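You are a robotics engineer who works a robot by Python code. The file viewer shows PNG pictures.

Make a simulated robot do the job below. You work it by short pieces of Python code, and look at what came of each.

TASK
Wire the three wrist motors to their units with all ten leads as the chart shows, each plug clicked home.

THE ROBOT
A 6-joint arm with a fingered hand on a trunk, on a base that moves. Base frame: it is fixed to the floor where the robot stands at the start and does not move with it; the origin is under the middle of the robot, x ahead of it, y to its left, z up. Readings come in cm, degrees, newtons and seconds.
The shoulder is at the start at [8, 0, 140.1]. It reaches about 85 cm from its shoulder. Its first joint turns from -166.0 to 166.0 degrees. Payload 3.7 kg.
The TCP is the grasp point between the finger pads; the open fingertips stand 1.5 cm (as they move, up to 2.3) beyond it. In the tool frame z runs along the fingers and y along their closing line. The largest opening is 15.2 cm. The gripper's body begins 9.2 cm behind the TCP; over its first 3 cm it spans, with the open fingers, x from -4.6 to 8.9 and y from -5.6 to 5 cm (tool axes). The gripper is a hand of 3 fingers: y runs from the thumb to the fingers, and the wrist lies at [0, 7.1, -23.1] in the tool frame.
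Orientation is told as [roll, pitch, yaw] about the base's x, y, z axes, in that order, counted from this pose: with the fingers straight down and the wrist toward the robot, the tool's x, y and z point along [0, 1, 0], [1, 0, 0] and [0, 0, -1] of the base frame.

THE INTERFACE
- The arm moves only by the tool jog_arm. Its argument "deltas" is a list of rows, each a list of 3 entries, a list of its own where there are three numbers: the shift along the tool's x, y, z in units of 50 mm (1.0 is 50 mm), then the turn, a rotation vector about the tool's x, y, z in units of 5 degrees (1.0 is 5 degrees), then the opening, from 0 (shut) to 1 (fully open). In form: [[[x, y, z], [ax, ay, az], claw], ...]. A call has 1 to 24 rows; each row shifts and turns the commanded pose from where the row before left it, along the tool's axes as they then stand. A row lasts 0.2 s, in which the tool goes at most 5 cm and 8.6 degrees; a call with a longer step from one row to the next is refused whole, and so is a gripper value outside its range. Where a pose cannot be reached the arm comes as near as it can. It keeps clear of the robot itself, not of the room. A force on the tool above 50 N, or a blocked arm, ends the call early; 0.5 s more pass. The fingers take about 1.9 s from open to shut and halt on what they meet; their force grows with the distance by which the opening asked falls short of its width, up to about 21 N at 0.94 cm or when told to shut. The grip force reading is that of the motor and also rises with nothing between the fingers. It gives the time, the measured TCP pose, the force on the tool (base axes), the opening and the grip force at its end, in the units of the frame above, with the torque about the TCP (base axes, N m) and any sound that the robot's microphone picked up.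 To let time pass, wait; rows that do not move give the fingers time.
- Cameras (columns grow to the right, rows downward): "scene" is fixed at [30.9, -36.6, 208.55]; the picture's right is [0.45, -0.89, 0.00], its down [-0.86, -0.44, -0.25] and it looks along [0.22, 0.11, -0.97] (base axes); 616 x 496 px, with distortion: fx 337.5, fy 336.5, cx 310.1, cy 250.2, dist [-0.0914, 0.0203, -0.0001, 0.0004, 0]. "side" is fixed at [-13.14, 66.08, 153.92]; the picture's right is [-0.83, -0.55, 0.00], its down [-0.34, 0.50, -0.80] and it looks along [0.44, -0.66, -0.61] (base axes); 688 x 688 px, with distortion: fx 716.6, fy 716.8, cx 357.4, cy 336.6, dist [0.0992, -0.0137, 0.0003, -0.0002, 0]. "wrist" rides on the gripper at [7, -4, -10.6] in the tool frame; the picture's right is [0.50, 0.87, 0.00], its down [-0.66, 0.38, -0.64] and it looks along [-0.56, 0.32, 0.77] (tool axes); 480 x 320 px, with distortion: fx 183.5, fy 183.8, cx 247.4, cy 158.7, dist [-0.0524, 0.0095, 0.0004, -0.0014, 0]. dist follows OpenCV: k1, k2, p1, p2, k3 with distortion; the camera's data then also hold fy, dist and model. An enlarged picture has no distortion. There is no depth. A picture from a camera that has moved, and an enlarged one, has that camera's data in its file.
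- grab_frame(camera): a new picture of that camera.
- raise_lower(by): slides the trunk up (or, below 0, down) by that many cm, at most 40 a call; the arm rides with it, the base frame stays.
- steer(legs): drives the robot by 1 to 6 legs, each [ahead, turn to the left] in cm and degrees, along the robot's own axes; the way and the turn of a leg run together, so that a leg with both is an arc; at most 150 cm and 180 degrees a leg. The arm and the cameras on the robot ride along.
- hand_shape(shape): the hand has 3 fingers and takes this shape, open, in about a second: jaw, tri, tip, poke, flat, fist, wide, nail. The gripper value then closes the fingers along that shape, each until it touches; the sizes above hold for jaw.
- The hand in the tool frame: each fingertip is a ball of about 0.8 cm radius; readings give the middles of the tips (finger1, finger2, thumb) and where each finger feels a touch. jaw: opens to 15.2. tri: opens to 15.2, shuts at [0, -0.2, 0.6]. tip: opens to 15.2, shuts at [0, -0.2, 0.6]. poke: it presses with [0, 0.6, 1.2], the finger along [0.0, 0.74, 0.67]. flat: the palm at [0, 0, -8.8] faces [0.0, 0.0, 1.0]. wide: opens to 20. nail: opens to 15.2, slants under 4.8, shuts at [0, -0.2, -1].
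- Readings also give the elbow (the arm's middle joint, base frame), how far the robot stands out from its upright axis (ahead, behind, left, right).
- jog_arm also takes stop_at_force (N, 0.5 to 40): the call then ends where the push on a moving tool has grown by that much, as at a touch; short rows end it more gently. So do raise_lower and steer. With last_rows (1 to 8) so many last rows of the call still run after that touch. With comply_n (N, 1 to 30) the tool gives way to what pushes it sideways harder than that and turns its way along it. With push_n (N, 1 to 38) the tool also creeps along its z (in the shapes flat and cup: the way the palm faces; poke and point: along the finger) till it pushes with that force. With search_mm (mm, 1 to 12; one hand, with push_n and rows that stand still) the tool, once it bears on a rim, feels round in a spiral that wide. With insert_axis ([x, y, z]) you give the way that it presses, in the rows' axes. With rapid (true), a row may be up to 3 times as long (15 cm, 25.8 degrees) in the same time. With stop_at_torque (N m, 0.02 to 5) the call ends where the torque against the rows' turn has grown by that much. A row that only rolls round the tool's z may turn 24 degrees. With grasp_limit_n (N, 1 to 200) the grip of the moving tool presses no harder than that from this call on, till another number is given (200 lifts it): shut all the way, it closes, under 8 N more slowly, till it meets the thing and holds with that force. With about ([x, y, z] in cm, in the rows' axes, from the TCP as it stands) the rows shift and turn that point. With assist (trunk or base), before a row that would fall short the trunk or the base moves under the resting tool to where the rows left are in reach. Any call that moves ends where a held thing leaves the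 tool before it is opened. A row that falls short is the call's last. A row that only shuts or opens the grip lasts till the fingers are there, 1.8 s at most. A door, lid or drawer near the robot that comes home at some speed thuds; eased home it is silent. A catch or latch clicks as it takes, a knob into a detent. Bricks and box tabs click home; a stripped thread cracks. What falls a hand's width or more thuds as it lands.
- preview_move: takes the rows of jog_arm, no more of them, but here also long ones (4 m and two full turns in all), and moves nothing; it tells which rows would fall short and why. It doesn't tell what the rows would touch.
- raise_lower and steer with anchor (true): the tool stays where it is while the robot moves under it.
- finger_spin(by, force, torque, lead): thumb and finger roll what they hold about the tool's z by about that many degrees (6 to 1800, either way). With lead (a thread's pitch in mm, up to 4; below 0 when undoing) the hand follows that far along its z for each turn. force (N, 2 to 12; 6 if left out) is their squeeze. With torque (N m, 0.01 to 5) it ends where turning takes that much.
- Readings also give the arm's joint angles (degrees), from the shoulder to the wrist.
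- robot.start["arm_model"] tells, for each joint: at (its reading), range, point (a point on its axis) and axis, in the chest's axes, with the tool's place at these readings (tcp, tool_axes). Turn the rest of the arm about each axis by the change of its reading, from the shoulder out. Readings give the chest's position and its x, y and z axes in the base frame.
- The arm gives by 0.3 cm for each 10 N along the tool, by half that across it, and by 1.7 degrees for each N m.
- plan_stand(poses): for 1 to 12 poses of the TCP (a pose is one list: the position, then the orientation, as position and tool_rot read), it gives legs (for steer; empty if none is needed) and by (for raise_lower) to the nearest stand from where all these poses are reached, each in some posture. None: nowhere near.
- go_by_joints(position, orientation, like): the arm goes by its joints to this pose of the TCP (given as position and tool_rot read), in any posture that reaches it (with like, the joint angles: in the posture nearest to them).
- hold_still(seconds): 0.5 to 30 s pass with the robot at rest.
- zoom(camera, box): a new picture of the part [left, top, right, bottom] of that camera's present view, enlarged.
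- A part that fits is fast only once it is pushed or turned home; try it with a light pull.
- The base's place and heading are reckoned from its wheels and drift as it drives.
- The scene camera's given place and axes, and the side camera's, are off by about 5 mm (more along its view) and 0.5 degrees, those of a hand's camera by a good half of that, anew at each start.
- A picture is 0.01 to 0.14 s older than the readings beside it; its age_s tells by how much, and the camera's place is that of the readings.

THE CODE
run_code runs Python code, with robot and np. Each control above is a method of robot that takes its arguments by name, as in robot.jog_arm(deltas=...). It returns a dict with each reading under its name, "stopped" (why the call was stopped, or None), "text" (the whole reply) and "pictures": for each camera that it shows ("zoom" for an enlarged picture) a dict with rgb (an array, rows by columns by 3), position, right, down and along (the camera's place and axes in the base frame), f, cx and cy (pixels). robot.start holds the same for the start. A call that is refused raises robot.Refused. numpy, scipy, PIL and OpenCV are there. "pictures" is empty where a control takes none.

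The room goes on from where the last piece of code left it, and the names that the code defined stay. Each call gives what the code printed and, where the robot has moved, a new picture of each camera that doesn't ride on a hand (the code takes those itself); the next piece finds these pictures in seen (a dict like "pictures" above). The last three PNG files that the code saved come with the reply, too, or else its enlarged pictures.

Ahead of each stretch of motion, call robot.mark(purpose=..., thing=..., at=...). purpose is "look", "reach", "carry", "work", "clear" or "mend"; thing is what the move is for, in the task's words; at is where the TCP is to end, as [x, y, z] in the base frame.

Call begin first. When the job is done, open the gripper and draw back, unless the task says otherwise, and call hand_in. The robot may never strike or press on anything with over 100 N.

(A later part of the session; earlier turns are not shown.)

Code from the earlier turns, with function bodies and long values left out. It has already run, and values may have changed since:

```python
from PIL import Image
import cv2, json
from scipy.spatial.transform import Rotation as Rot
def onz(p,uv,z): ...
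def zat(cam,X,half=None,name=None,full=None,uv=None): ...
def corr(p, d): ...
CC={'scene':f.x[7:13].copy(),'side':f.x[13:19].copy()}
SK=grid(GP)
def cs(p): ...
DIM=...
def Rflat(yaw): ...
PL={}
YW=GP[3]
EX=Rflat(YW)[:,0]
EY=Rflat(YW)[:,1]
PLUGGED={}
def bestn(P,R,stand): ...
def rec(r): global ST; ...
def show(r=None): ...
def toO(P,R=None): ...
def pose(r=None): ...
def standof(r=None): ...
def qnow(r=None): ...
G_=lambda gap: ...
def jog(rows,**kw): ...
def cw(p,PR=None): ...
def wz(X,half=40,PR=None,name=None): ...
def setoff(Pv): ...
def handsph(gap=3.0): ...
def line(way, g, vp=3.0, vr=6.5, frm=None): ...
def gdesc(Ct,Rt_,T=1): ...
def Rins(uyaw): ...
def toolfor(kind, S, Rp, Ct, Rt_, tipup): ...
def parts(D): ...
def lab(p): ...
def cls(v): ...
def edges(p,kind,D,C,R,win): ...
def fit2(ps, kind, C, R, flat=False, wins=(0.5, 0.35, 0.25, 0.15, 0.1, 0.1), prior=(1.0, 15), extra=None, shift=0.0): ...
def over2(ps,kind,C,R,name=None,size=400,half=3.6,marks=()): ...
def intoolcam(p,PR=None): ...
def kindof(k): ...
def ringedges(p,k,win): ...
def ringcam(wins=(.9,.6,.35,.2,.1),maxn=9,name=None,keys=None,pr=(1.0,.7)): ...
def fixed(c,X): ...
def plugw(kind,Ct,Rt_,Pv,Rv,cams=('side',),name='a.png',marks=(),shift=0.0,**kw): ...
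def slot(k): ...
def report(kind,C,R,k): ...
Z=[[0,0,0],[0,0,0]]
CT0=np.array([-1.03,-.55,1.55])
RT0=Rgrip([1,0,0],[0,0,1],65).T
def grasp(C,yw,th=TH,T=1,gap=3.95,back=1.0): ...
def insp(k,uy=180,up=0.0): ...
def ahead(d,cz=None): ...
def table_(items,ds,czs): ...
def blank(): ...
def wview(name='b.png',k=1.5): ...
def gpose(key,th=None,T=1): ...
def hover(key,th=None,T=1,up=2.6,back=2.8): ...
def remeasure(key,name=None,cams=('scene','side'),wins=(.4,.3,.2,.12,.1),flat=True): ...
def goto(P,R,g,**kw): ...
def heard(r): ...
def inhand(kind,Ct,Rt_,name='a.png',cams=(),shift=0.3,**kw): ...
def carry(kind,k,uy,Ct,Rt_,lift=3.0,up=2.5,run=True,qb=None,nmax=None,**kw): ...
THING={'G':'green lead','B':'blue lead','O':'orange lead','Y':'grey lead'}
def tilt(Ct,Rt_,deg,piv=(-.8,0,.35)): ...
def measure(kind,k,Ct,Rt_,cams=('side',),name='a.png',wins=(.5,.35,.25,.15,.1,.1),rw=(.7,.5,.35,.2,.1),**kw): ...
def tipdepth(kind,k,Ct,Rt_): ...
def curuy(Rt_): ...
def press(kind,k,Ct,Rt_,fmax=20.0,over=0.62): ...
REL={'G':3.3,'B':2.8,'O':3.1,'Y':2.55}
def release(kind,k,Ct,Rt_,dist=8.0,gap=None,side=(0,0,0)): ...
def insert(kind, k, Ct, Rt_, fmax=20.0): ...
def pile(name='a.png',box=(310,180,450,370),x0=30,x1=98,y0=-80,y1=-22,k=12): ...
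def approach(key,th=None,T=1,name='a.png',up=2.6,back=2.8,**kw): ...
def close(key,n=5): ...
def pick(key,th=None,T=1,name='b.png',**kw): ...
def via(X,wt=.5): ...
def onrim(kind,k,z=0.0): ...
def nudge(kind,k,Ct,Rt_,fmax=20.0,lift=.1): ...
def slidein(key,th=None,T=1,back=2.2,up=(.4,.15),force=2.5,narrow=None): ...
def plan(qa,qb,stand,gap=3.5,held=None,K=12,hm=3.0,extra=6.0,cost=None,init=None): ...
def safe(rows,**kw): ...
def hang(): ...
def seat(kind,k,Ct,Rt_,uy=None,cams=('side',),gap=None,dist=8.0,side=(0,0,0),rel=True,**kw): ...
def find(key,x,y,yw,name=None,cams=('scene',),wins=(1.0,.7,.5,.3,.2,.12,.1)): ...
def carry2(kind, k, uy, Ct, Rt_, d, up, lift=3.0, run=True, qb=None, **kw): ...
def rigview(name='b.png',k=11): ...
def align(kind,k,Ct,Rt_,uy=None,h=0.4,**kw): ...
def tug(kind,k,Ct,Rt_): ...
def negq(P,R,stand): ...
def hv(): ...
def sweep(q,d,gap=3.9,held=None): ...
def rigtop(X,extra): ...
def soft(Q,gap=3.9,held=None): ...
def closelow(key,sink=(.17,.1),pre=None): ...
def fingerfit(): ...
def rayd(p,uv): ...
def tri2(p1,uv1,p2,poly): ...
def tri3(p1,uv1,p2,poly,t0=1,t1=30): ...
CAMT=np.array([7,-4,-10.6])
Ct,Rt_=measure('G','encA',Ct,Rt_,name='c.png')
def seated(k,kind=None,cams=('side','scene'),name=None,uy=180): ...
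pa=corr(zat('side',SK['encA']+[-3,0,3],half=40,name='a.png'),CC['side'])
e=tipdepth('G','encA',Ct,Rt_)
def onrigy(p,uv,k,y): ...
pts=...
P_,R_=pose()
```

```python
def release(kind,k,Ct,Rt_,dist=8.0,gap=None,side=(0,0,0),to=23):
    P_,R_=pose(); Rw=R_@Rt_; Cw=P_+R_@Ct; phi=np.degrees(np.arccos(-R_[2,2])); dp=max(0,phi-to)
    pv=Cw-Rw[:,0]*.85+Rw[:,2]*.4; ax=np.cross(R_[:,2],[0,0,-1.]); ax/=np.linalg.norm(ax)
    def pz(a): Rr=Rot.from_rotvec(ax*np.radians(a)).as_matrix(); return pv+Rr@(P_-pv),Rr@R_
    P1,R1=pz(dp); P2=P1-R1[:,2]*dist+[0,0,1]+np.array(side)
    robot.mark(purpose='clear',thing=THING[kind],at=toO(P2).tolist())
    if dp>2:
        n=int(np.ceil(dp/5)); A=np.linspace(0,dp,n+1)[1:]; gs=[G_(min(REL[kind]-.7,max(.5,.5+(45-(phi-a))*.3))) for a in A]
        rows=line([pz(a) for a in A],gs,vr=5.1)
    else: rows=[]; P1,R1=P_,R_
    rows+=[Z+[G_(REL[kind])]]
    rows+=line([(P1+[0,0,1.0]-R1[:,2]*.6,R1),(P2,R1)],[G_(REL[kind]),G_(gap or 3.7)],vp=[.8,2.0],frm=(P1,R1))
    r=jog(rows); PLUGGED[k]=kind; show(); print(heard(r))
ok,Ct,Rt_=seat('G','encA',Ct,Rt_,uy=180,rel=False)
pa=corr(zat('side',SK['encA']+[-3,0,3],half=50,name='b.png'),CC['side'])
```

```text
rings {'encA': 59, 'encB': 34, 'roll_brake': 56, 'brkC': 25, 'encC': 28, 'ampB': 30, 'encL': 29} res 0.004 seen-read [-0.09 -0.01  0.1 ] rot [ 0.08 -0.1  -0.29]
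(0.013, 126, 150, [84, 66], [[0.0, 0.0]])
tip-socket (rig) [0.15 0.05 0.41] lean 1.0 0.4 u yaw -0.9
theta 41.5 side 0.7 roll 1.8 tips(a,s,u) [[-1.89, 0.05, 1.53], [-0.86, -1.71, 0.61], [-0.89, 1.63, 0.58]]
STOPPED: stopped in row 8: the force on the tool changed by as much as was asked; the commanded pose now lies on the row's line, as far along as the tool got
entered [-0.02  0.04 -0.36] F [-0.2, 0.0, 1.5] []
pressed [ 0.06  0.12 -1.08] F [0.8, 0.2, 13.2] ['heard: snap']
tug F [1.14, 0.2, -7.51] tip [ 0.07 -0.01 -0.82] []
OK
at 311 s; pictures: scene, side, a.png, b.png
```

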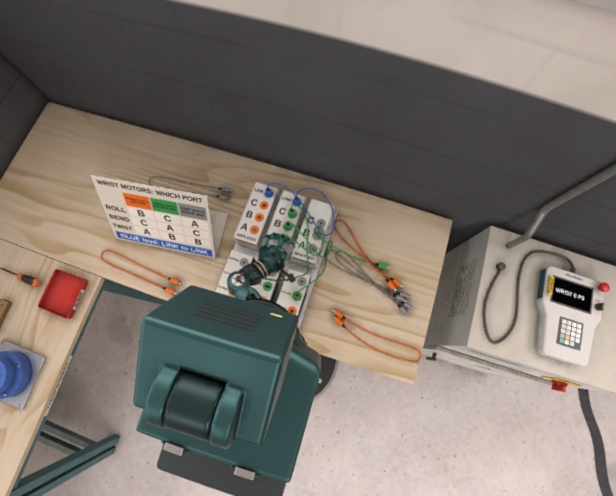

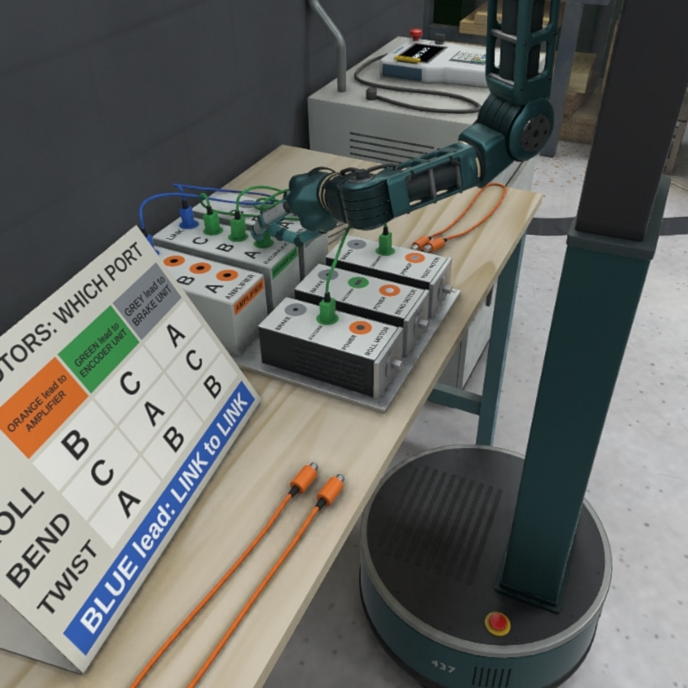

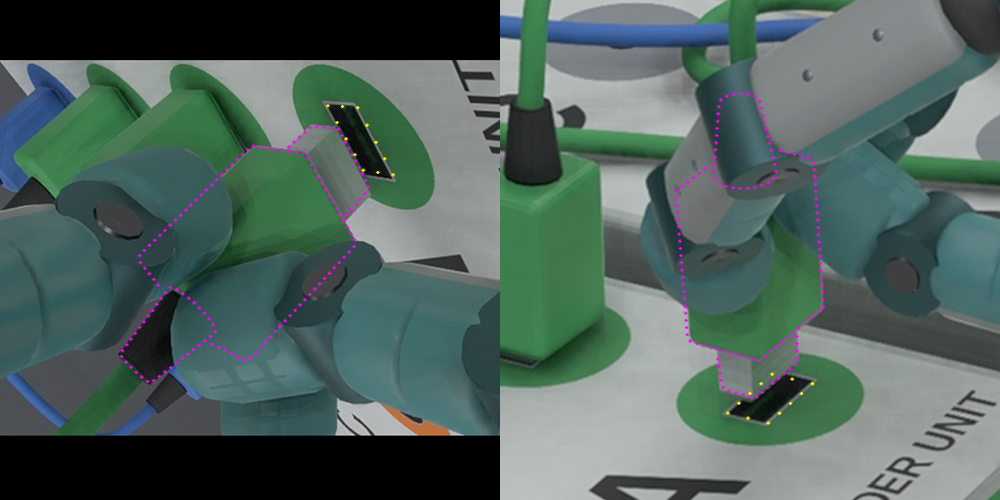

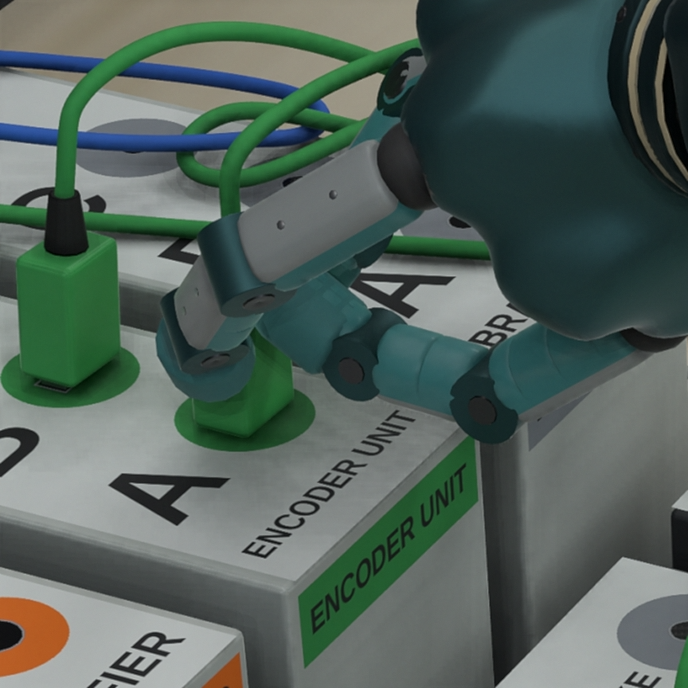

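```python
Pv,Rv,pc=ringcam(wins=(.4,.3,.2,.1)); Cw,Rw,q=plugw('G',Ct,Rt_,Pv,Rv,cams=('side',),name='a.png',wins=(.3,.2,.15,.1,.1)); print(q); report('G',Cw,Rw,'encA')
print('foot',Rflat(YW).T@(Cw+Rw[:,0]*1.55-SK['encA']))
seated('encB')
pb=cs(zat('scene',np.array([56,-22,100.]),half=75,name='b.png')); wview('c.png',1.5)
```

```text
rings {'encA': 22, 'brkB': 26, 'encB': 30, 'roll_brake': 66, 'ampA': 37, 'brkC': 23, 'encC': 28, 'ampB': 57, 'encL': 28} res 0.006 seen-read [-0.02  0.01 -0.1 ] rot [ 0.14 -0.05 -0.4 ]
(0.017, 103, 116, [65, 51], [[0.0, 0.0]])
tip-socket (rig) [-0.06 -0.03 -0.95] lean -1.4 -0.4 u yaw 4.1
foot [-0.03 -0.02  0.13]
encB foot [-0.01 -0.09  0.23] tip [ 0.02 -0.02 -0.85] lean [-1.8 -3.6] (0.02, 191, 246, [145, 101], [[0.0, 0.0]])
at 311 s; pictures: a.png, b.png, c.png
```

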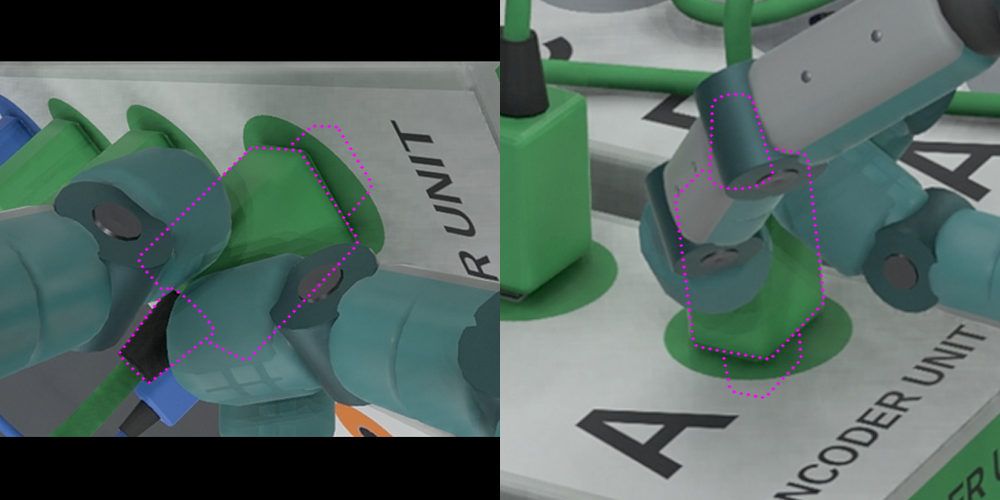

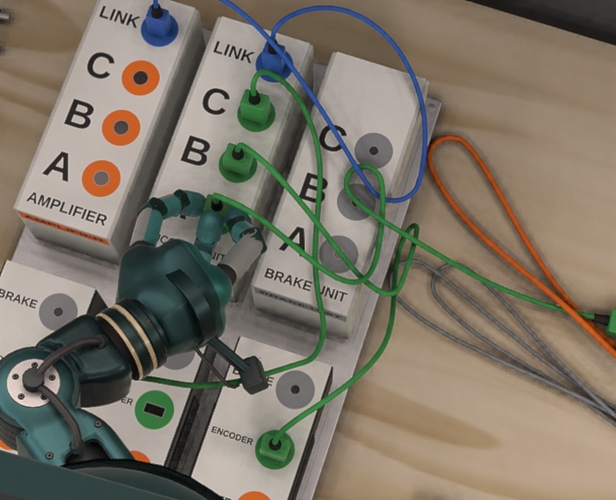

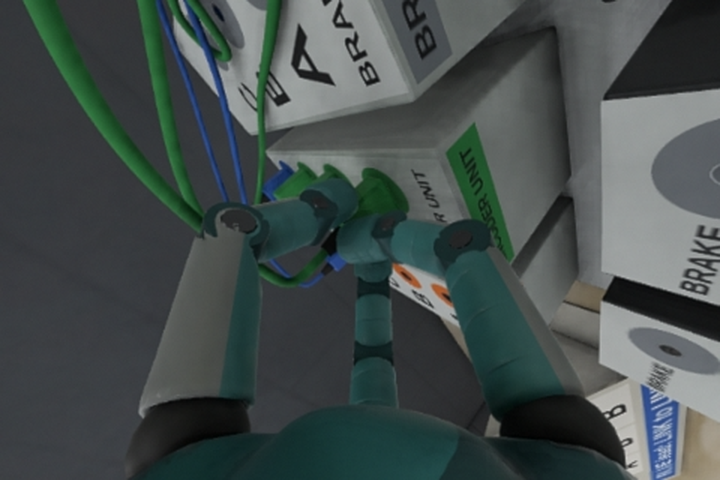

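```python
def plugs(keys,name='a.png',cam='side',half=24,sz=400,ncol=3):
    ims=[]
    for k in keys:
        p=zat(cam,SK[k]+[0,0,1.5],half=half); im=np.array(Image.fromarray(p['rgb']).resize((sz,sz),Image.LANCZOS)); cv2.putText(im,k,(5,18),0,.6,(255,255,0),2); ims.append(im)
    while len(ims)%ncol: ims.append(np.zeros_like(ims[0]))
    Image.fromarray(np.vstack([np.hstack(ims[i:i+ncol]) for i in range(0,len(ims),ncol)])).save(name)
plugs(['ampL','encL','encC'])
for k in ['ampL','encL']: seated(k)
import glob,os; fs=sorted(glob.glob('*zoom*'),key=os.path.getmtime); print(len(fs),fs[-3:],os.getcwd())
```

```text
ampL foot [ 0.04 -0.    0.18] tip [-0.01  0.05 -0.91] lean [ 2.6 -2.9] (0.016, 133, 161, [60, 101], [[0.0, 0.0]])
encL foot [-0.09 -0.01  0.15] tip [-0.17  0.   -0.94] lean [ 4.2 -0.6] (0.021, 176, 229, [130, 99], [[0.0, 0.0]])
0 [] /workdir/runs/start0
at 311 s; pictures: a.png
```

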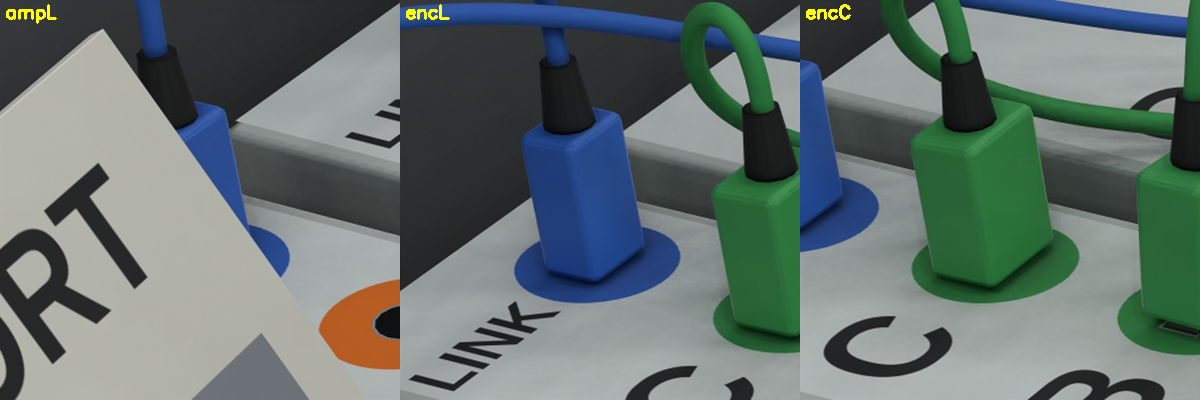

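```python
def Rtop(uy,lean=0.0):
    # upright hand, finger1 toward azimuth uy (rig), wrist leaning toward it by lean
    u=Rflat(YW+uy)[:,0]; z=np.array([0,0,-1.]); e=u; f=np.cross(z,e); az=np.radians(30)
    x=e*np.cos(az)-f*np.sin(az); R=np.array([x,np.cross(z,x),z]).T
    return Rot.from_rotvec(np.cross([0,0,1.],u)*np.radians(lean)).as_matrix()@R
st=standof(); print(st,qnow().round())
for uy in (150,165,180,270):
  for lean in (0,10):
    R=Rtop(uy,lean); P=SK['encB']+[0,0,3.23+.8+.6]; m,q=bestn(P,R,st); print(uy,lean,R[:,2].round(2),round(m,1),None if q is None else q.round(),'cam',(P+R@CAMT).round(1))
print(Rflat(YW).T@(pose()[1]@np.array([np.cos(np.radians(30)),.5,0])))
print(PL.keys())
pile('a.png');
```

```text
(np.float64(19.29094490366957), np.float64(-31.236374072531376), 10.590795161392126, np.float64(147.81227176667704)) [-55. -14.   0.  99. -75. -90. -43.]
150 0 [ 0.  0. -1.] -99 None cam [ 56.6 -17.1 108.6]
150 10 [ 0.16 -0.06 -0.98] -99 None cam [ 54.9 -16.5 107.7]
165 0 [ 0.  0. -1.] 4.1 [ -26.   20.    0.   87.  -42. -111.  -91.] cam [ 58.1 -18.6 108.6]
165 10 [ 0.17 -0.02 -0.98] 7.5 [ -30.   15.    0.   93.  -48. -108.  -85.] cam [ 56.3 -18.4 107.7]
180 0 [ 0.  0. -1.] 12.2 [ -26.   16.    0.   92.  -41. -103. -104.] cam [ 59.9 -19.6 108.6]
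180 10 [ 0.17  0.03 -0.98] 17.3 [-29.  10.   0.  98. -46. -98. -97.] cam [ 58.2 -19.9 107.7]
270 0 [ 0.  0. -1.] 6.3 [-13.   7.   0. 106.  10. -74. 166.] cam [ 70.4 -15.2 108.6]
270 10 [-0.03  0.17 -0.98] 10.1 [ -6.   5.   0. 106.  23. -71. 162.] cam [ 70.7 -16.9 107.7]
[-0.65 -0.02 -0.76]
dict_keys(['O1a', 'O1b', 'G1a', 'G1b', 'G2a', 'G2b', 'Ba', 'Bb', 'Y1a', 'Y1b', 'Y2a', 'Y2b', 'G3a', 'G3b', 'O2a', 'O2b', 'O3a', 'O3b', 'Y3a', 'Y3b'])
at 311 s; pictures: a.png
```

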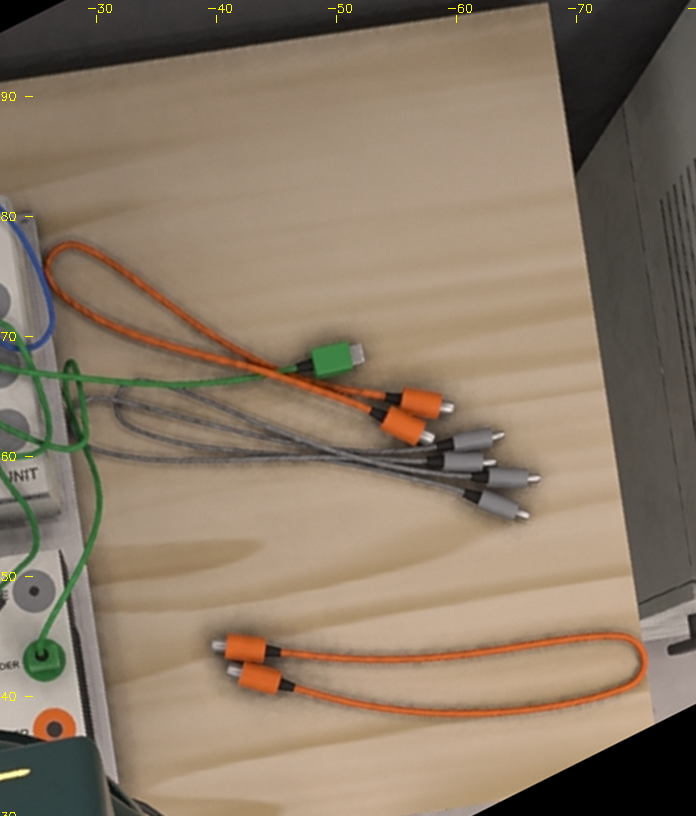

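```python
zat('scene',np.array([65,-49,83.]),half=30,name='a.png'); zat('scene',np.array([60,-55,83.]),half=40,name='b.png'); zat('side',np.array([62,-52,83.]),half=57,name='c.png');
```

```text
at 311 s; pictures: a.png, b.png, c.png
```

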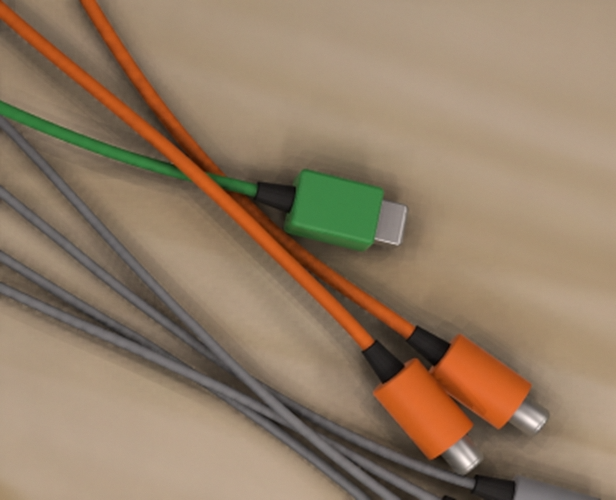

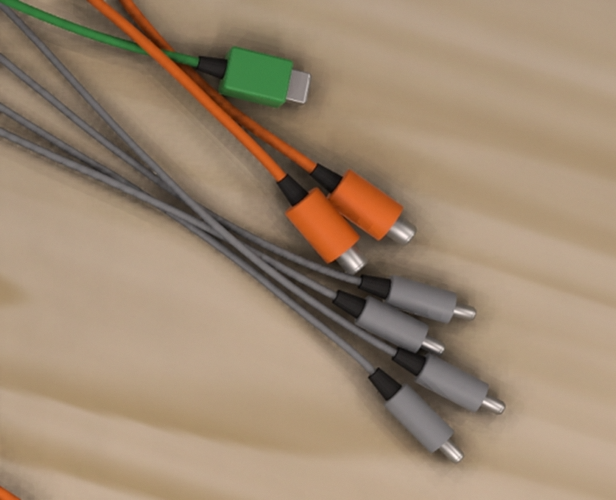

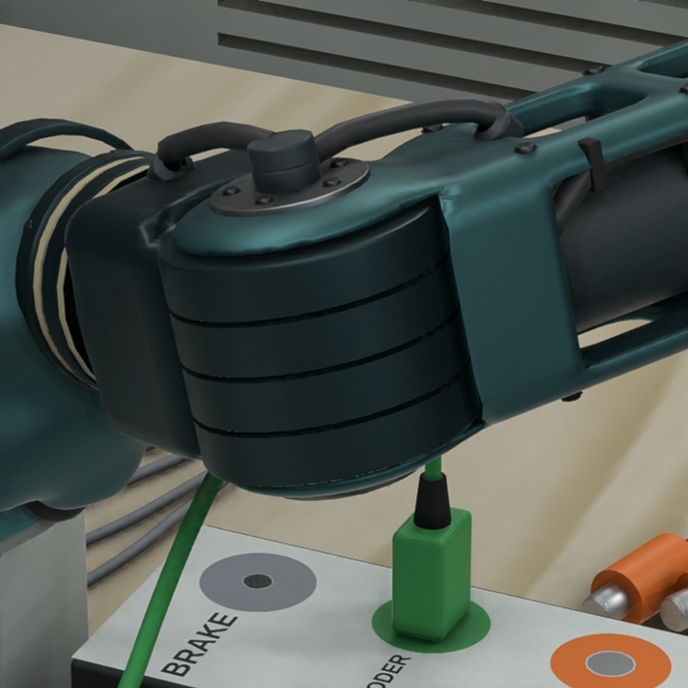

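```python
print(gdesc(CT0,RT0),CT0)
find('O1a',62.6,-55.7,-122,'a.png'); find('O1b',64.4,-57.1,-100,'b.png'); find('G1b',68.2,-49.6,-80,'c.png')
```

```text
theta 65.0 side 0.0 roll 0.0 tips(a,s,u) [[-2.03, -0.01, 1.08], [-0.72, -1.75, 0.59], [-0.75, 1.59, 0.66]] [-1.03 -0.55  1.55]
O1a moved [-0.15  0.17  0.  ] yaw -122.0 -> -115.9 (0.015, 149, 170, [170], [])
O1b moved [-0.08  0.18  0.  ] yaw -100.0 -> -99.2 (0.016, 130, 161, [161], [])
G1b moved [-0.26 -0.02  0.  ] yaw -80.0 -> -77.4 (0.009, 170, 179, [179], [])
at 311 s; pictures: a.png, b.png, c.png
```

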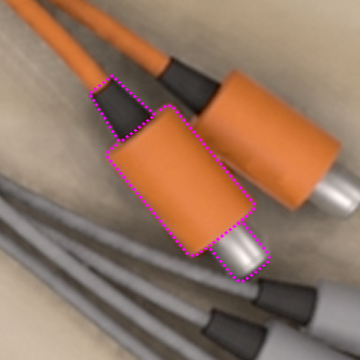

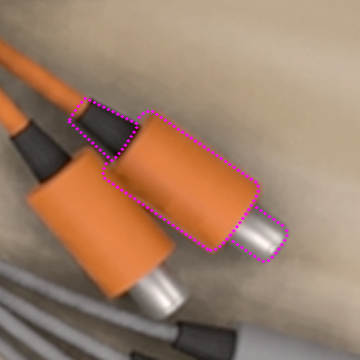

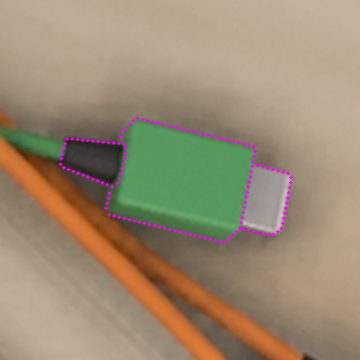

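```python
for k,(x,y,yw) in {'Y1a':(56,-63.5,-110),'Y1b':(58.1,-64.4,-96),'Y2a':(59.5,-60.7,-92),'Y2b':(61.3,-61.4,-82)}.items(): find(k,x,y,yw)
def mq(P,R,s):
    m,q=bestn(P,R,s); return '  --  ' if q is None else '%3.0f%s%s'%(m,'+' if q[5]>0 else '-','u' if q[6]>0 else 'd')+' '
ds=[-24,-18,-12,-6,0,6]; czs=[147.8,140,132]
def tab(name,P,R):
    print('%-18s'%name,' | '.join(''.join(mq(P,R,ahead(d,cz)) for d in ds) for cz in czs))
print(ds,czs)
for key in ['O1a','G1b','Y1a']:
    for th in (44,55,65): tab('%s %d'%(key,th),*gpose(key,th))
Cx,Rx=tilt(CT0,RT0,-8); print(gdesc(Cx,Rx)[:12])
def ins2(k,uy,up=0): return toolfor(kindof(k),SK[k],Rins(YW+uy),Cx,Rx,up)
for k,uys in [('twist_pow',(135,180,225,270,315)),('bend_enc',(180,)),('twist_brake',(90,225,270,315)),('bend_brake',(90,225,270,315)),('brkB',(225,270,315)),('brkC',(225,270,315)),('ampA',(135,180,225)),('ampC',(180,225))]:
    for uy in uys: tab('%s %d'%(k,uy),*ins2(k,uy))
blank()
```

```text
Y1a moved [-0.1 -0.   0. ] yaw -110.0 -> -110.2 (0.01, 144, 156, [156], [])
Y1b moved [0.1  0.12 0.  ] yaw -96.0 -> -91.7 (0.016, 131, 155, [155], [])
Y2a moved [-0.07  0.13  0.  ] yaw -92.0 -> -86.4 (0.024, 118, 150, [150], [])
Y2b moved [-0.    0.07  0.  ] yaw -82.0 -> -79.6 (0.018, 129, 152, [152], [])
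[-24, -18, -12, -6, 0, 6] [147.8, 140, 132]
O1a 44               --    --    --    --   10+d  -2-u  |   --    --    4+d  11-u  12-u  -2-u  |   --    --   14-u  18-u  12-u  -2-u 
O1a 55               --    --    --    --   10+u  10+d  |   --    --    --    0+d   9-u  15-u  |   --    --    6-u  16-u  22-u  17-u 
O1a 65               --    --    --    --    --    8+u  |   --    --    --    --    --    6-u  |   --    --    --    9-u  16-u  21-u 
G1b 44               --    --    --   26-u  20-u   5-u  |   --    --   28-u  29-u  20-u   4-u  |   --   21-u  30-u  29-u  20-u   4-u 
G1b 55               --    --    --   20+d  36-u  24-u  |   --    --   33-u  42-u  36-u  22-u  |   --   31-u  42-u  43-u  36-u  22-u 
G1b 65               --    --    --    --   30+d  31+d  |   --    --   20+d  29-u  35-u  36-u  |   --   26-u  40-u  46-u  47-u  35-u 
Y1a 44               --    --    --  -23-u -42-u -36-u  |   --  -13-u -10-u -21-u -41-u -37-u  | -20-u  -6-u  -9-u -21-u -41-u -37-u 
Y1a 55               --    --    --   -9+d -21-u -42-u  |   --    --    2-u  -4-u -21-u -44-u  |   --    4-u   5-u  -4-u -21-u -44-u 
Y1a 65               --    --    --    --   -8+u -27+d  |   --    --    5+d   7-u  -6-u -28-u  |   --    7-u  14-u   8-u  -6-u -29-u 
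theta 57.0 s
twist_pow 135        --    --    --    --    --    --   |   --    --    --    --    --    --   |   --    --    --    --    --    --  
twist_pow 180       37-d  32-d  21-d   --    --    --   |  21-d  15-d  11-d   --    --    --   |   6-d   --    --    --    --    --  
twist_pow 225       16+d -17-u -78-u -32-u   --    --   |   3+u -18-u -79-u -36-u   --    --   |   4-d   --    --    --    --    --  
twist_pow 270        1-u -21-u -51-u -51-u   --    --   |   1-u -21-u -51-u -51-u   --    --   |   1-u -20-u -46-u   --    --    --  
twist_pow 315        8-u   2-u   --    --    --    --   |   --    --    --    --    --    --   |   --    --    --    --    --    --  
bend_enc 180        33-d  25-d  15-d   2-d   --    --   |  25-d  17-d   7-d   --    --    --   |  16-d   9-d   0-d   --    --    --  
twist_brake 90       --    --    --    --    --    --   |   --    --    --    --    --    --   |   --    --    --    --    --    --  
twist_brake 225     12+u  16+d   9+d -28-u -87-u -15-u  |   4+u   3+u   3+d -29-u -92-u -19-u  |   9-d   7-d   2-d   --    --    --  
twist_brake 270     17-u  11-u  -4-u -28-u -50-u -51-u  |  18-u  11-u  -4-u -28-u -49-u   --   |  16-u  10-u  -4-u -27-u -44-u   --  
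twist_brake 315      --    --    7-u   0-u   --    --   |   --    4-u   --    --    --    --   |  -2-u   --    --    --    --    --  
bend_brake 90        --    --    --    --    --    --   |   --    --    --    --    --    --   |   --    --    --    --    --    --  
bend_brake 225      33-d  37-d  36-d  30-d  27-d  18-d  |  30-d  27-d  19-d  13-d  10-d   9-d  |  24-d  13-d   4-d   --    --    --  
bend_brake 270      36-u  33-u  32-u  33-u  10-u -29-u  |  20-u  18-u  18-u  20-u  10-u -31-u  |   7-u   4-u   3-u   4-u   2-u   --  
bend_brake 315       --   20-u  17-u  14-u  11-u   9-u  |  12-u  14-u   9-u   6-u   4-u   1-u  |  12-u   7-u   3-u   0-u   --    --  
brkB 225            11+u   8+u   8+u  10+u  12+d  -1-u  |   5-d   6-d   6-d   4-d   --    --   |  10-d  11-d  11-d  10-d   8-d   --  
brkB 270             --    --   14-u  15-u   6-u -10-u  |   --    5-u  15-u  15-u   6-u -10-u  | -29-u   4-u  12-u  12-u   5-u -10-u 
brkB 315             --    --    --    --    9-u   1-u  |   --    --    --   -4-u   --    --   |   --    --    --    --    --    --  
brkC 225             --   11+u   8+u   8+u  11+u  11+d  |   4+u   5-d   6-d   5-d   3-d   --   |   9-d  10-d  11-d  11-d  10-d   6-d 
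brkC 270             --    --    --   14-u  13-u   3-u  |   --    --    7-u  15-u  13-u   3-u  |   --  -17-u   6-u  12-u  11-u   2-u 
brkC 315             --    --    --    --    --    7-u  |   --    --    --    --    1-u   --   |   --    --    --    --    --    --  
ampA 135             --    --    --    1-d   --    --   |   --    --    --    --    --    --   |   --    --    --    --    --    --  
ampA 180            15-d  35-d  27-d  20-d  12-d   3-d  |  34-d  26-d  19-d  12-d   5-d   --   |  26-d  19-d  12-d   6-d   --    --  
ampA 225            48-d  56-d  53-d  43-d  28-d  30-d  |  45-d  47-d  39-d  28-d  20-d  14-d  |  40-d  40-d  27-d  17-d   8-d   1-d 
ampC 180             --    --   29-d  32-d  25-d  17-d  |   --   26-d  31-d  24-d  17-d  10-d  |   --   32-d  24-d  17-d  10-d   4-d 
ampC 225             --   33-d  55-d  56-d  49-d  32-d  |  26-d  45-d  45-d  46-d  35-d  25-d  |  40-d  39-d  39-d  35-d  23-d  13-d
at 311 s; pictures: a.png
```

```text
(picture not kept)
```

```python
st=standof()
for uy,lean,h in [(165,0,4.6),(168,3,4.6),(170,0,4.6),(170,10,8),(170,15,11),(175,15,11),(180,20,11)]:
    R=Rtop(uy,lean); P=SK['encB']+[0,0,h]; m,q=bestn(P,R,st); print(uy,lean,h,round(m,1),None if q is None else q.round())
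release('G','encA',Ct,Rt_,dist=7.5,gap=3.0,side=(1.0,0,0))
zat('side',np.array([58,-18,100.]),half=90,name='a.png'); zat('scene',np.array([58,-20,100.]),half=70,name='b.png'); wview('c.png',1.5)
```

```text
165 0 4.6 4.1 [ -26.   20.    0.   87.  -42. -111.  -91.]
168 3 4.6 6.8 [ -27.   17.    0.   90.  -44. -108.  -92.]
170 0 4.6 6.8 [ -26.   19.    0.   89.  -42. -108.  -95.]
170 10 8 6.1 [ -29.   15.    0.  100.  -49. -109.  -94.]
170 15 11 4.7 [ -31.   14.    0.  107.  -54. -110.  -96.]
175 15 11 8.0 [ -31.   12.    0.  109.  -52. -107.  -99.]
180 20 11 14.5 [ -32.    8.    0.  113.  -52. -100.  -99.]
t 315.3 P [53.44, -13.94, 104.14] rot [-20.5, 11.4, 127.8] F [-0.4, 0.0, -0.2] M [-0.03, 0.02, 0.02] gap 2.85 0.1 stop None
[]
at 315 s; pictures: scene, side, a.png, b.png, c.png
```

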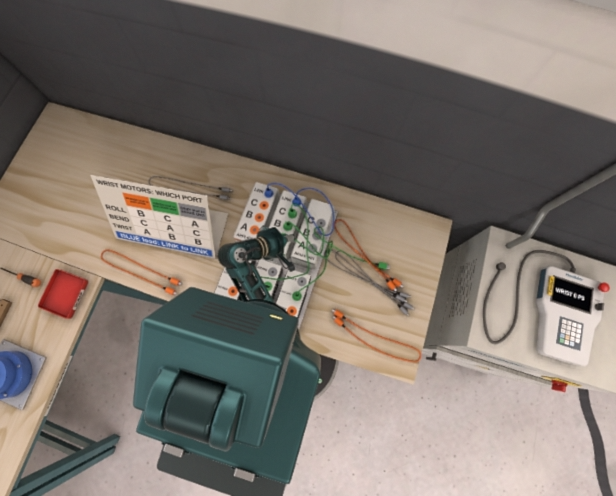

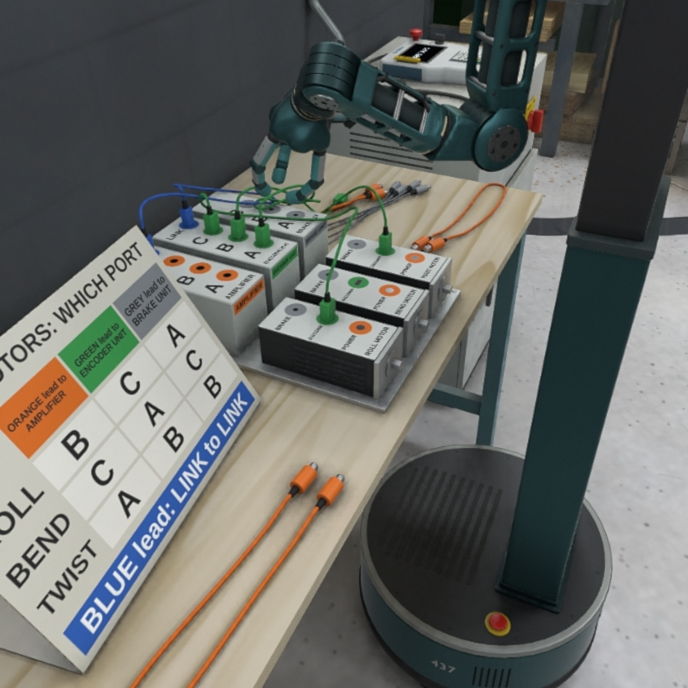

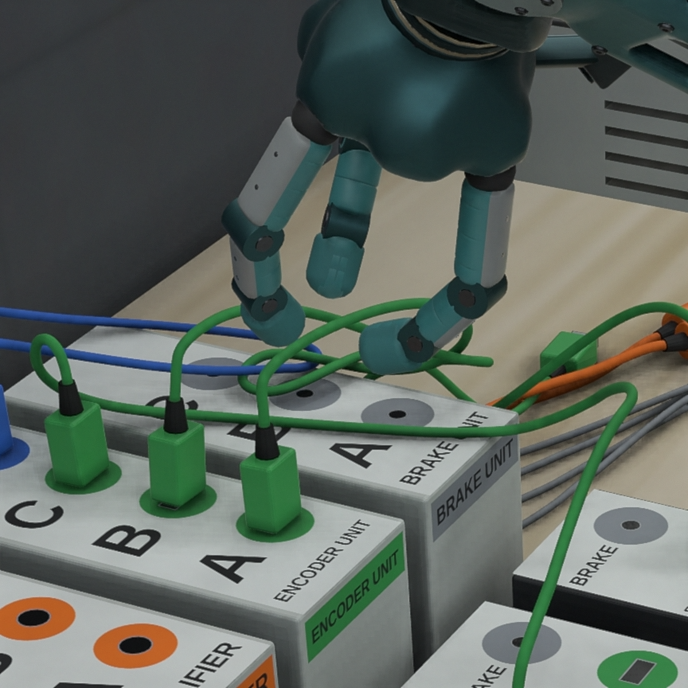

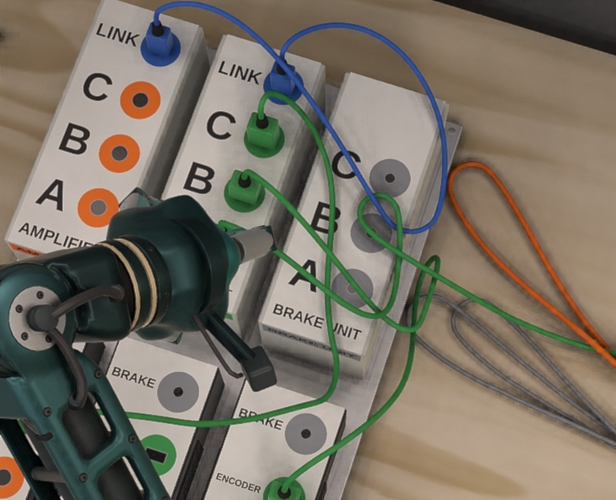

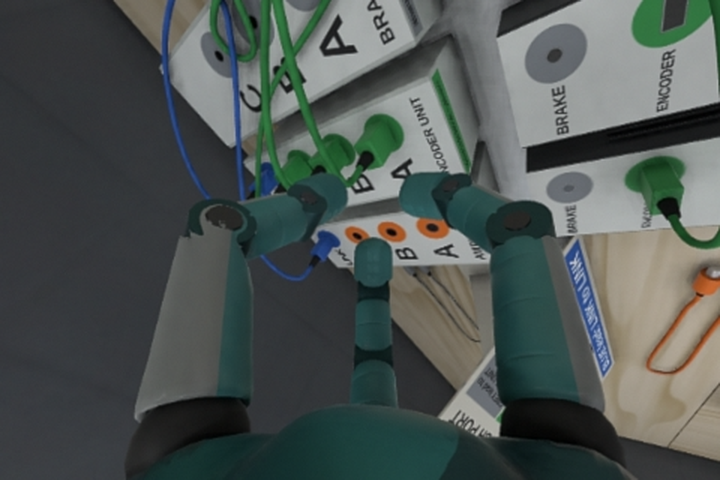

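```python
Cb=SK['encB']+EX*-.08+EY*-.2
robot.mark(purpose='mend',thing='green plug in encoder socket B',at=toO(Cb+[0,0,4.5]).tolist())
P_,R_=pose()
way=[((P_+Cb+[0,0,11.5])/2+[0,0,1.0],Rtop(180,20)),(Cb+[0,0,11.6]-EX*.3,Rtop(176,15)),(Cb+[0,0,8.6],Rtop(171,8)),(Cb+[0,0,6.2],Rtop(167,1))]
r=safe(line(way,[G_(3.0),G_(3.0),G_(2.8),G_(2.4)],vp=[2,1.8,1.2,1.0],vr=4)); show()
Pv,Rv,pc=ringcam(wins=(.5,.3,.2,.1)); setoff(Pv); print(Rflat(YW).T@(pose()[0]-Cb),ST['fingertips'])
zat('side',SK['encB']+[0,0,5],half=45,name='a.png'); wview('c.png',1.5)
```

```text
t 318.1 P [62.29, -12.71, 99.13] rot [-0.5, 0.5, 115.2] F [-0.3, 0.0, 0.1] M [0.0, 0.0, -0.02] gap 2.29 0.1 stop None
rings {'encA': 53, 'brkB': 29, 'encB': 42, 'brkC': 46, 'encC': 13, 'encL': 17, 'ampB': 48, 'ampC': 72} res 0.007 seen-read [-0.05  0.05 -0.08] rot [-0.02  0.07 -0.25]
[ 0.17 -0.1   6.07] [[1.66, 1.03, 0.59], [-1.83, 1.01, 0.61], [0.03, -1.97, 0.51]]
at 318 s; pictures: scene, side, a.png, c.png
```

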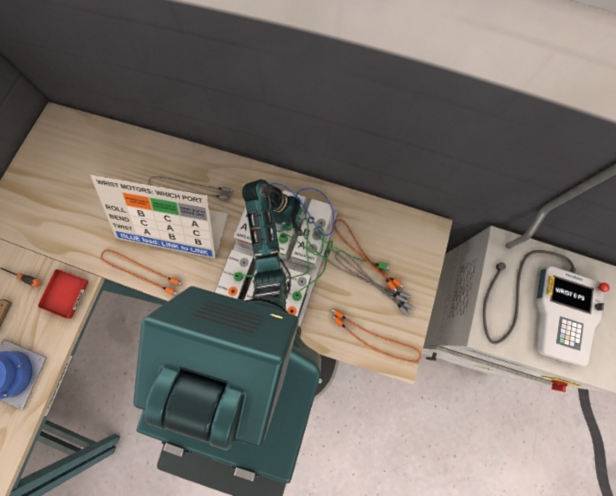

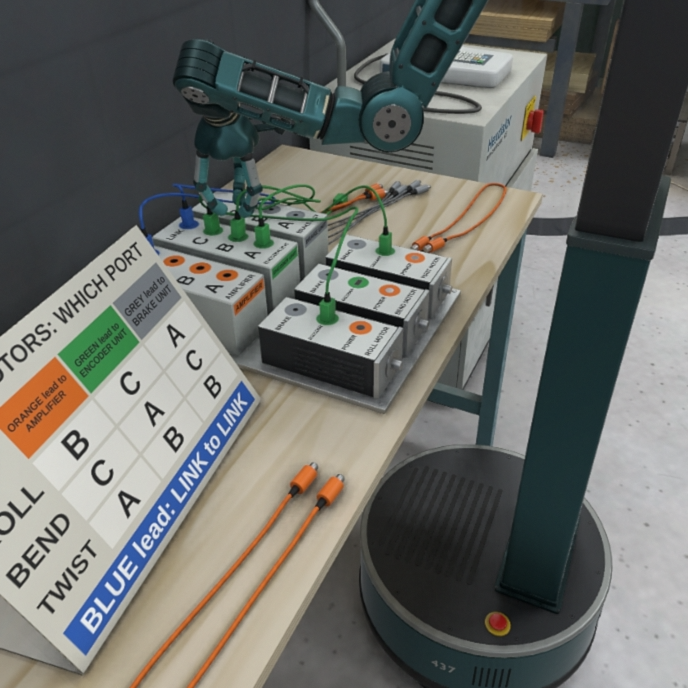

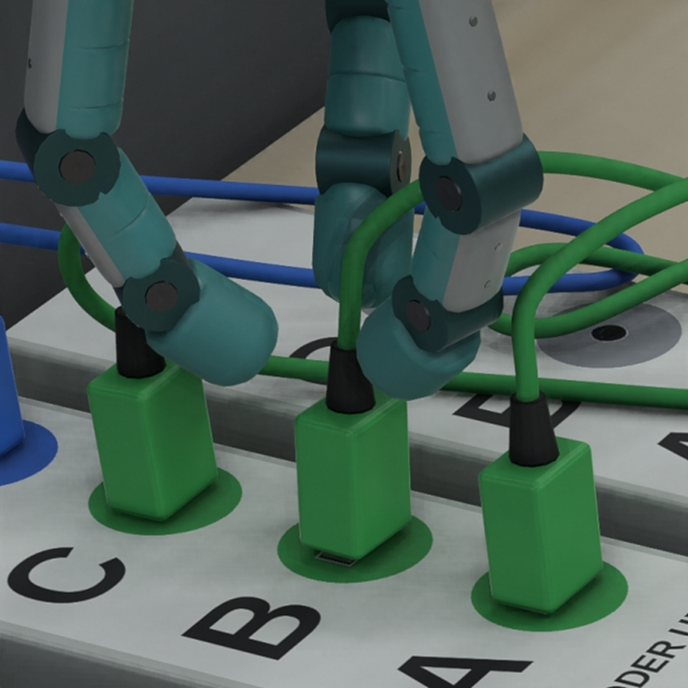

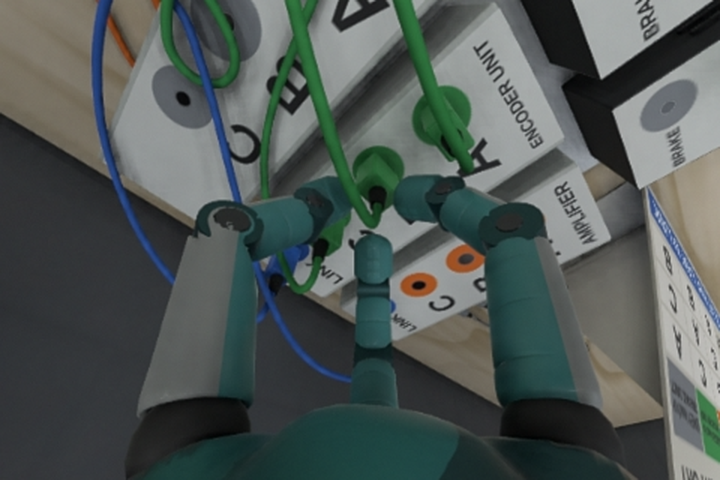

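```python
Cb=SK['encB']+EX*-.04+EY*-.1; R=Rtop(167,0); P_,R_=pose()
r=safe(line([(Cb+[0,0,5.4],R),(Cb+[0,0,4.95],R)],[G_(1.7),G_(0.8)],vp=.3)+[Z+[G_(.8)]]*2); print(r['finger_gap'],r['finger_force'],r.get('touch'),r['force'],heard(r))
r=jog(line([(Cb+[0,0,3.9],R)],G_(.8),vp=.12),stop_at_force=11); print(Rflat(YW).T@(pose()[0]-Cb),r['finger_gap'],r['finger_force'],r.get('touch'),r['force'],heard(r))
zat('side',SK['encB']+[0,0,3],half=30,name='a.png'); seated('encB',cams=('side','wrist'),name='b.png');
```

```text
1.03 7.5 [[0.38, 0.06, 0.48], [-0.37, 0.07, 0.52], [0.01, -0.57, 0.49]] [-0.2, -1.6, 2.6] []
STOPPED: stopped in row 9: the force on the tool changed by as much as was asked; the commanded pose now lies on the row's line, as far along as the tool got
[0.14 0.22 4.7 ] 1.02 6.4 [[0.45, 0.21, 0.56], [-0.33, 0.08, 0.55], [0.07, -0.65, 0.63]] [-0.8, 1.0, 5.5] []
encB foot [ 0.09 -0.07  0.18] tip [ 0.2  -0.16 -0.9 ] lean [-5.8  4.5] (0.022, 111, 129, [75, 54], [[0.0, 0.0]])
at 322 s; pictures: scene, side, a.png, b.png
```

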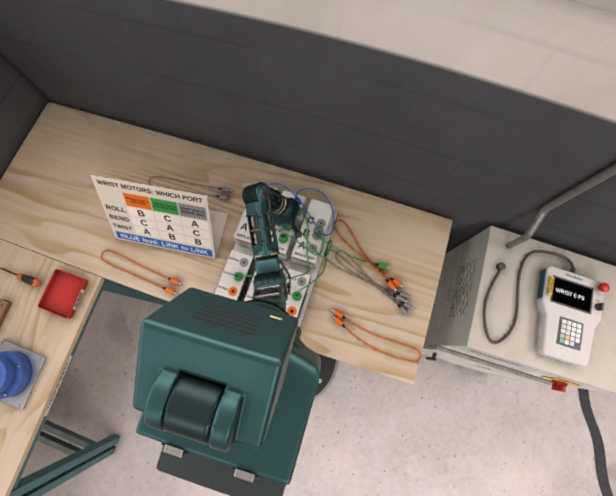

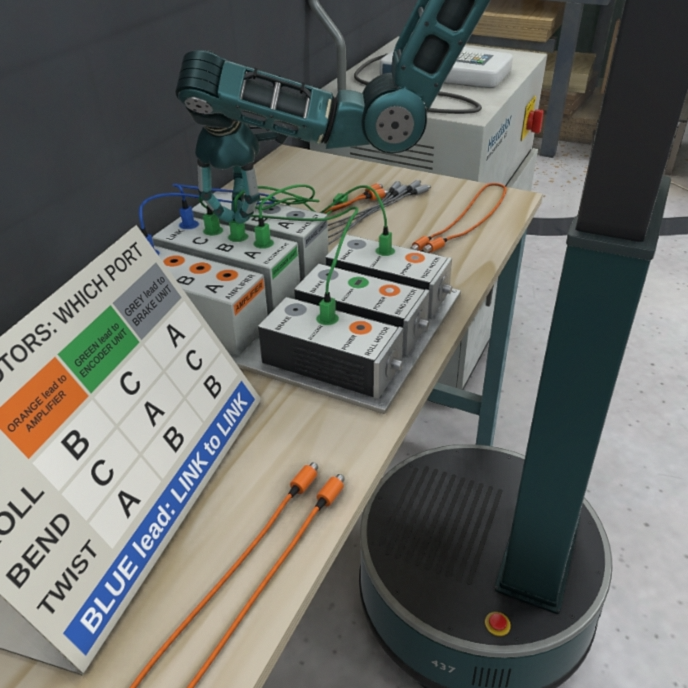

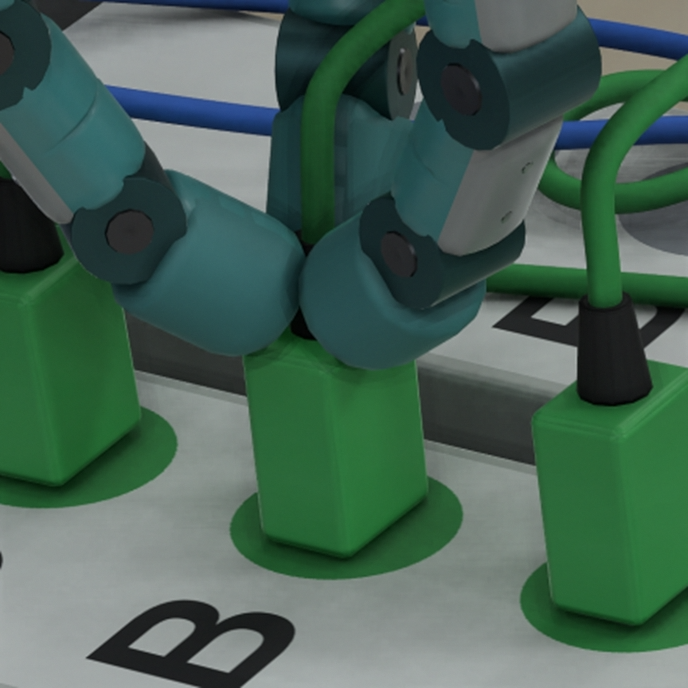

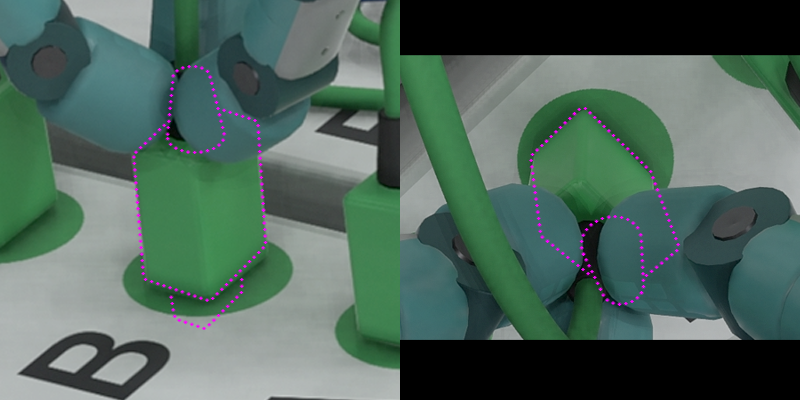

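```python
P_,R_=pose()
r=jog(line([(P_+[0,0,.5],R_)],G_(.6),vp=.17)+[Z+[G_(.6)]]*3); print(Rflat(YW).T@(pose()[0]-Cb),r['finger_gap'],r['finger_force'],r.get('touch'),r.get('mean force'),heard(r))
zat('side',SK['encB']+[0,0,3],half=30,name='a.png'); seated('encB',cams=('side',));
```

```text
[0.09 0.15 4.74] 0.95 7.9 [[0.47, -0.01, 0.57], [-0.33, 0.04, 0.42], [0.13, -0.58, 0.59]] [0.21, 0.33, -4.5] []
encB foot [ 0.37 -0.6  -0.25] tip [ 0.39 -0.61 -1.33] lean [-1.1  0.4] (0.011, 75, 82, [82], [])
at 324 s; pictures: scene, side, a.png
```

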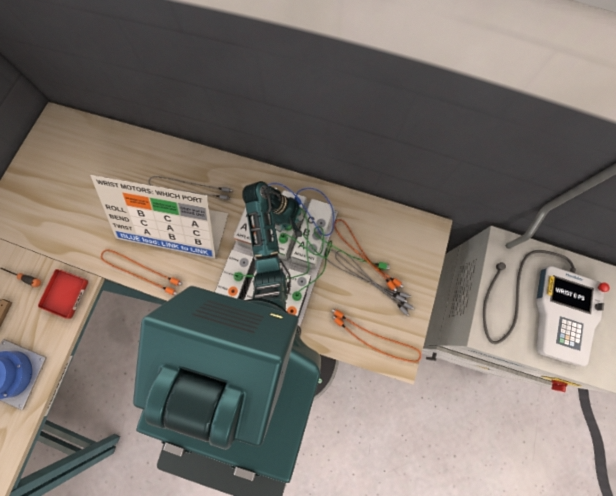

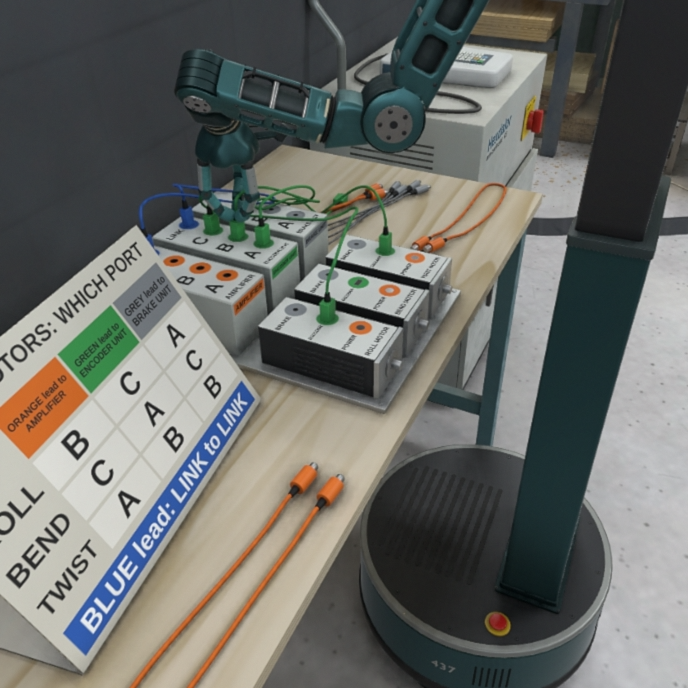

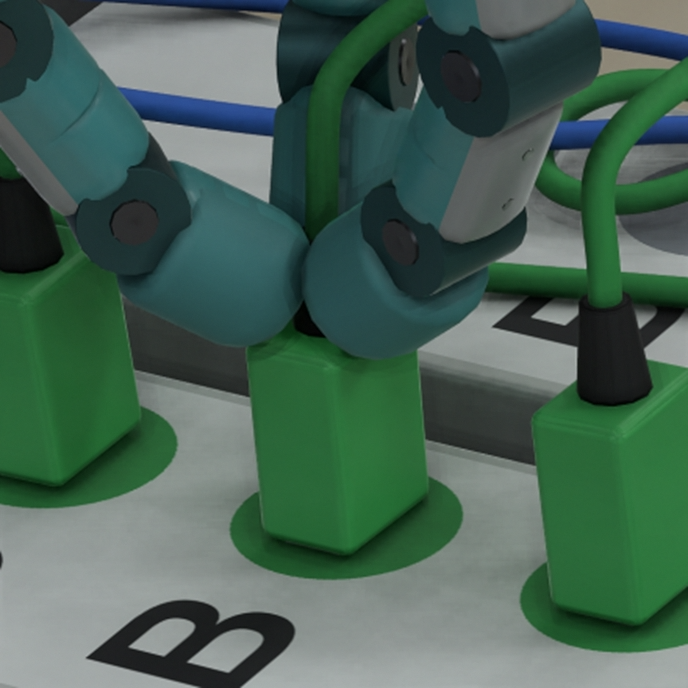

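```python
zat('scene',np.array([62,-36,83.]),half=30,name='a.png'); zat('scene',np.array([60,-53,83.]),half=26,name='b.png'); zat('side',np.array([61,-45,83.]),half=57,name='c.png');
```

```text
at 324 s; pictures: a.png, b.png, c.png
```

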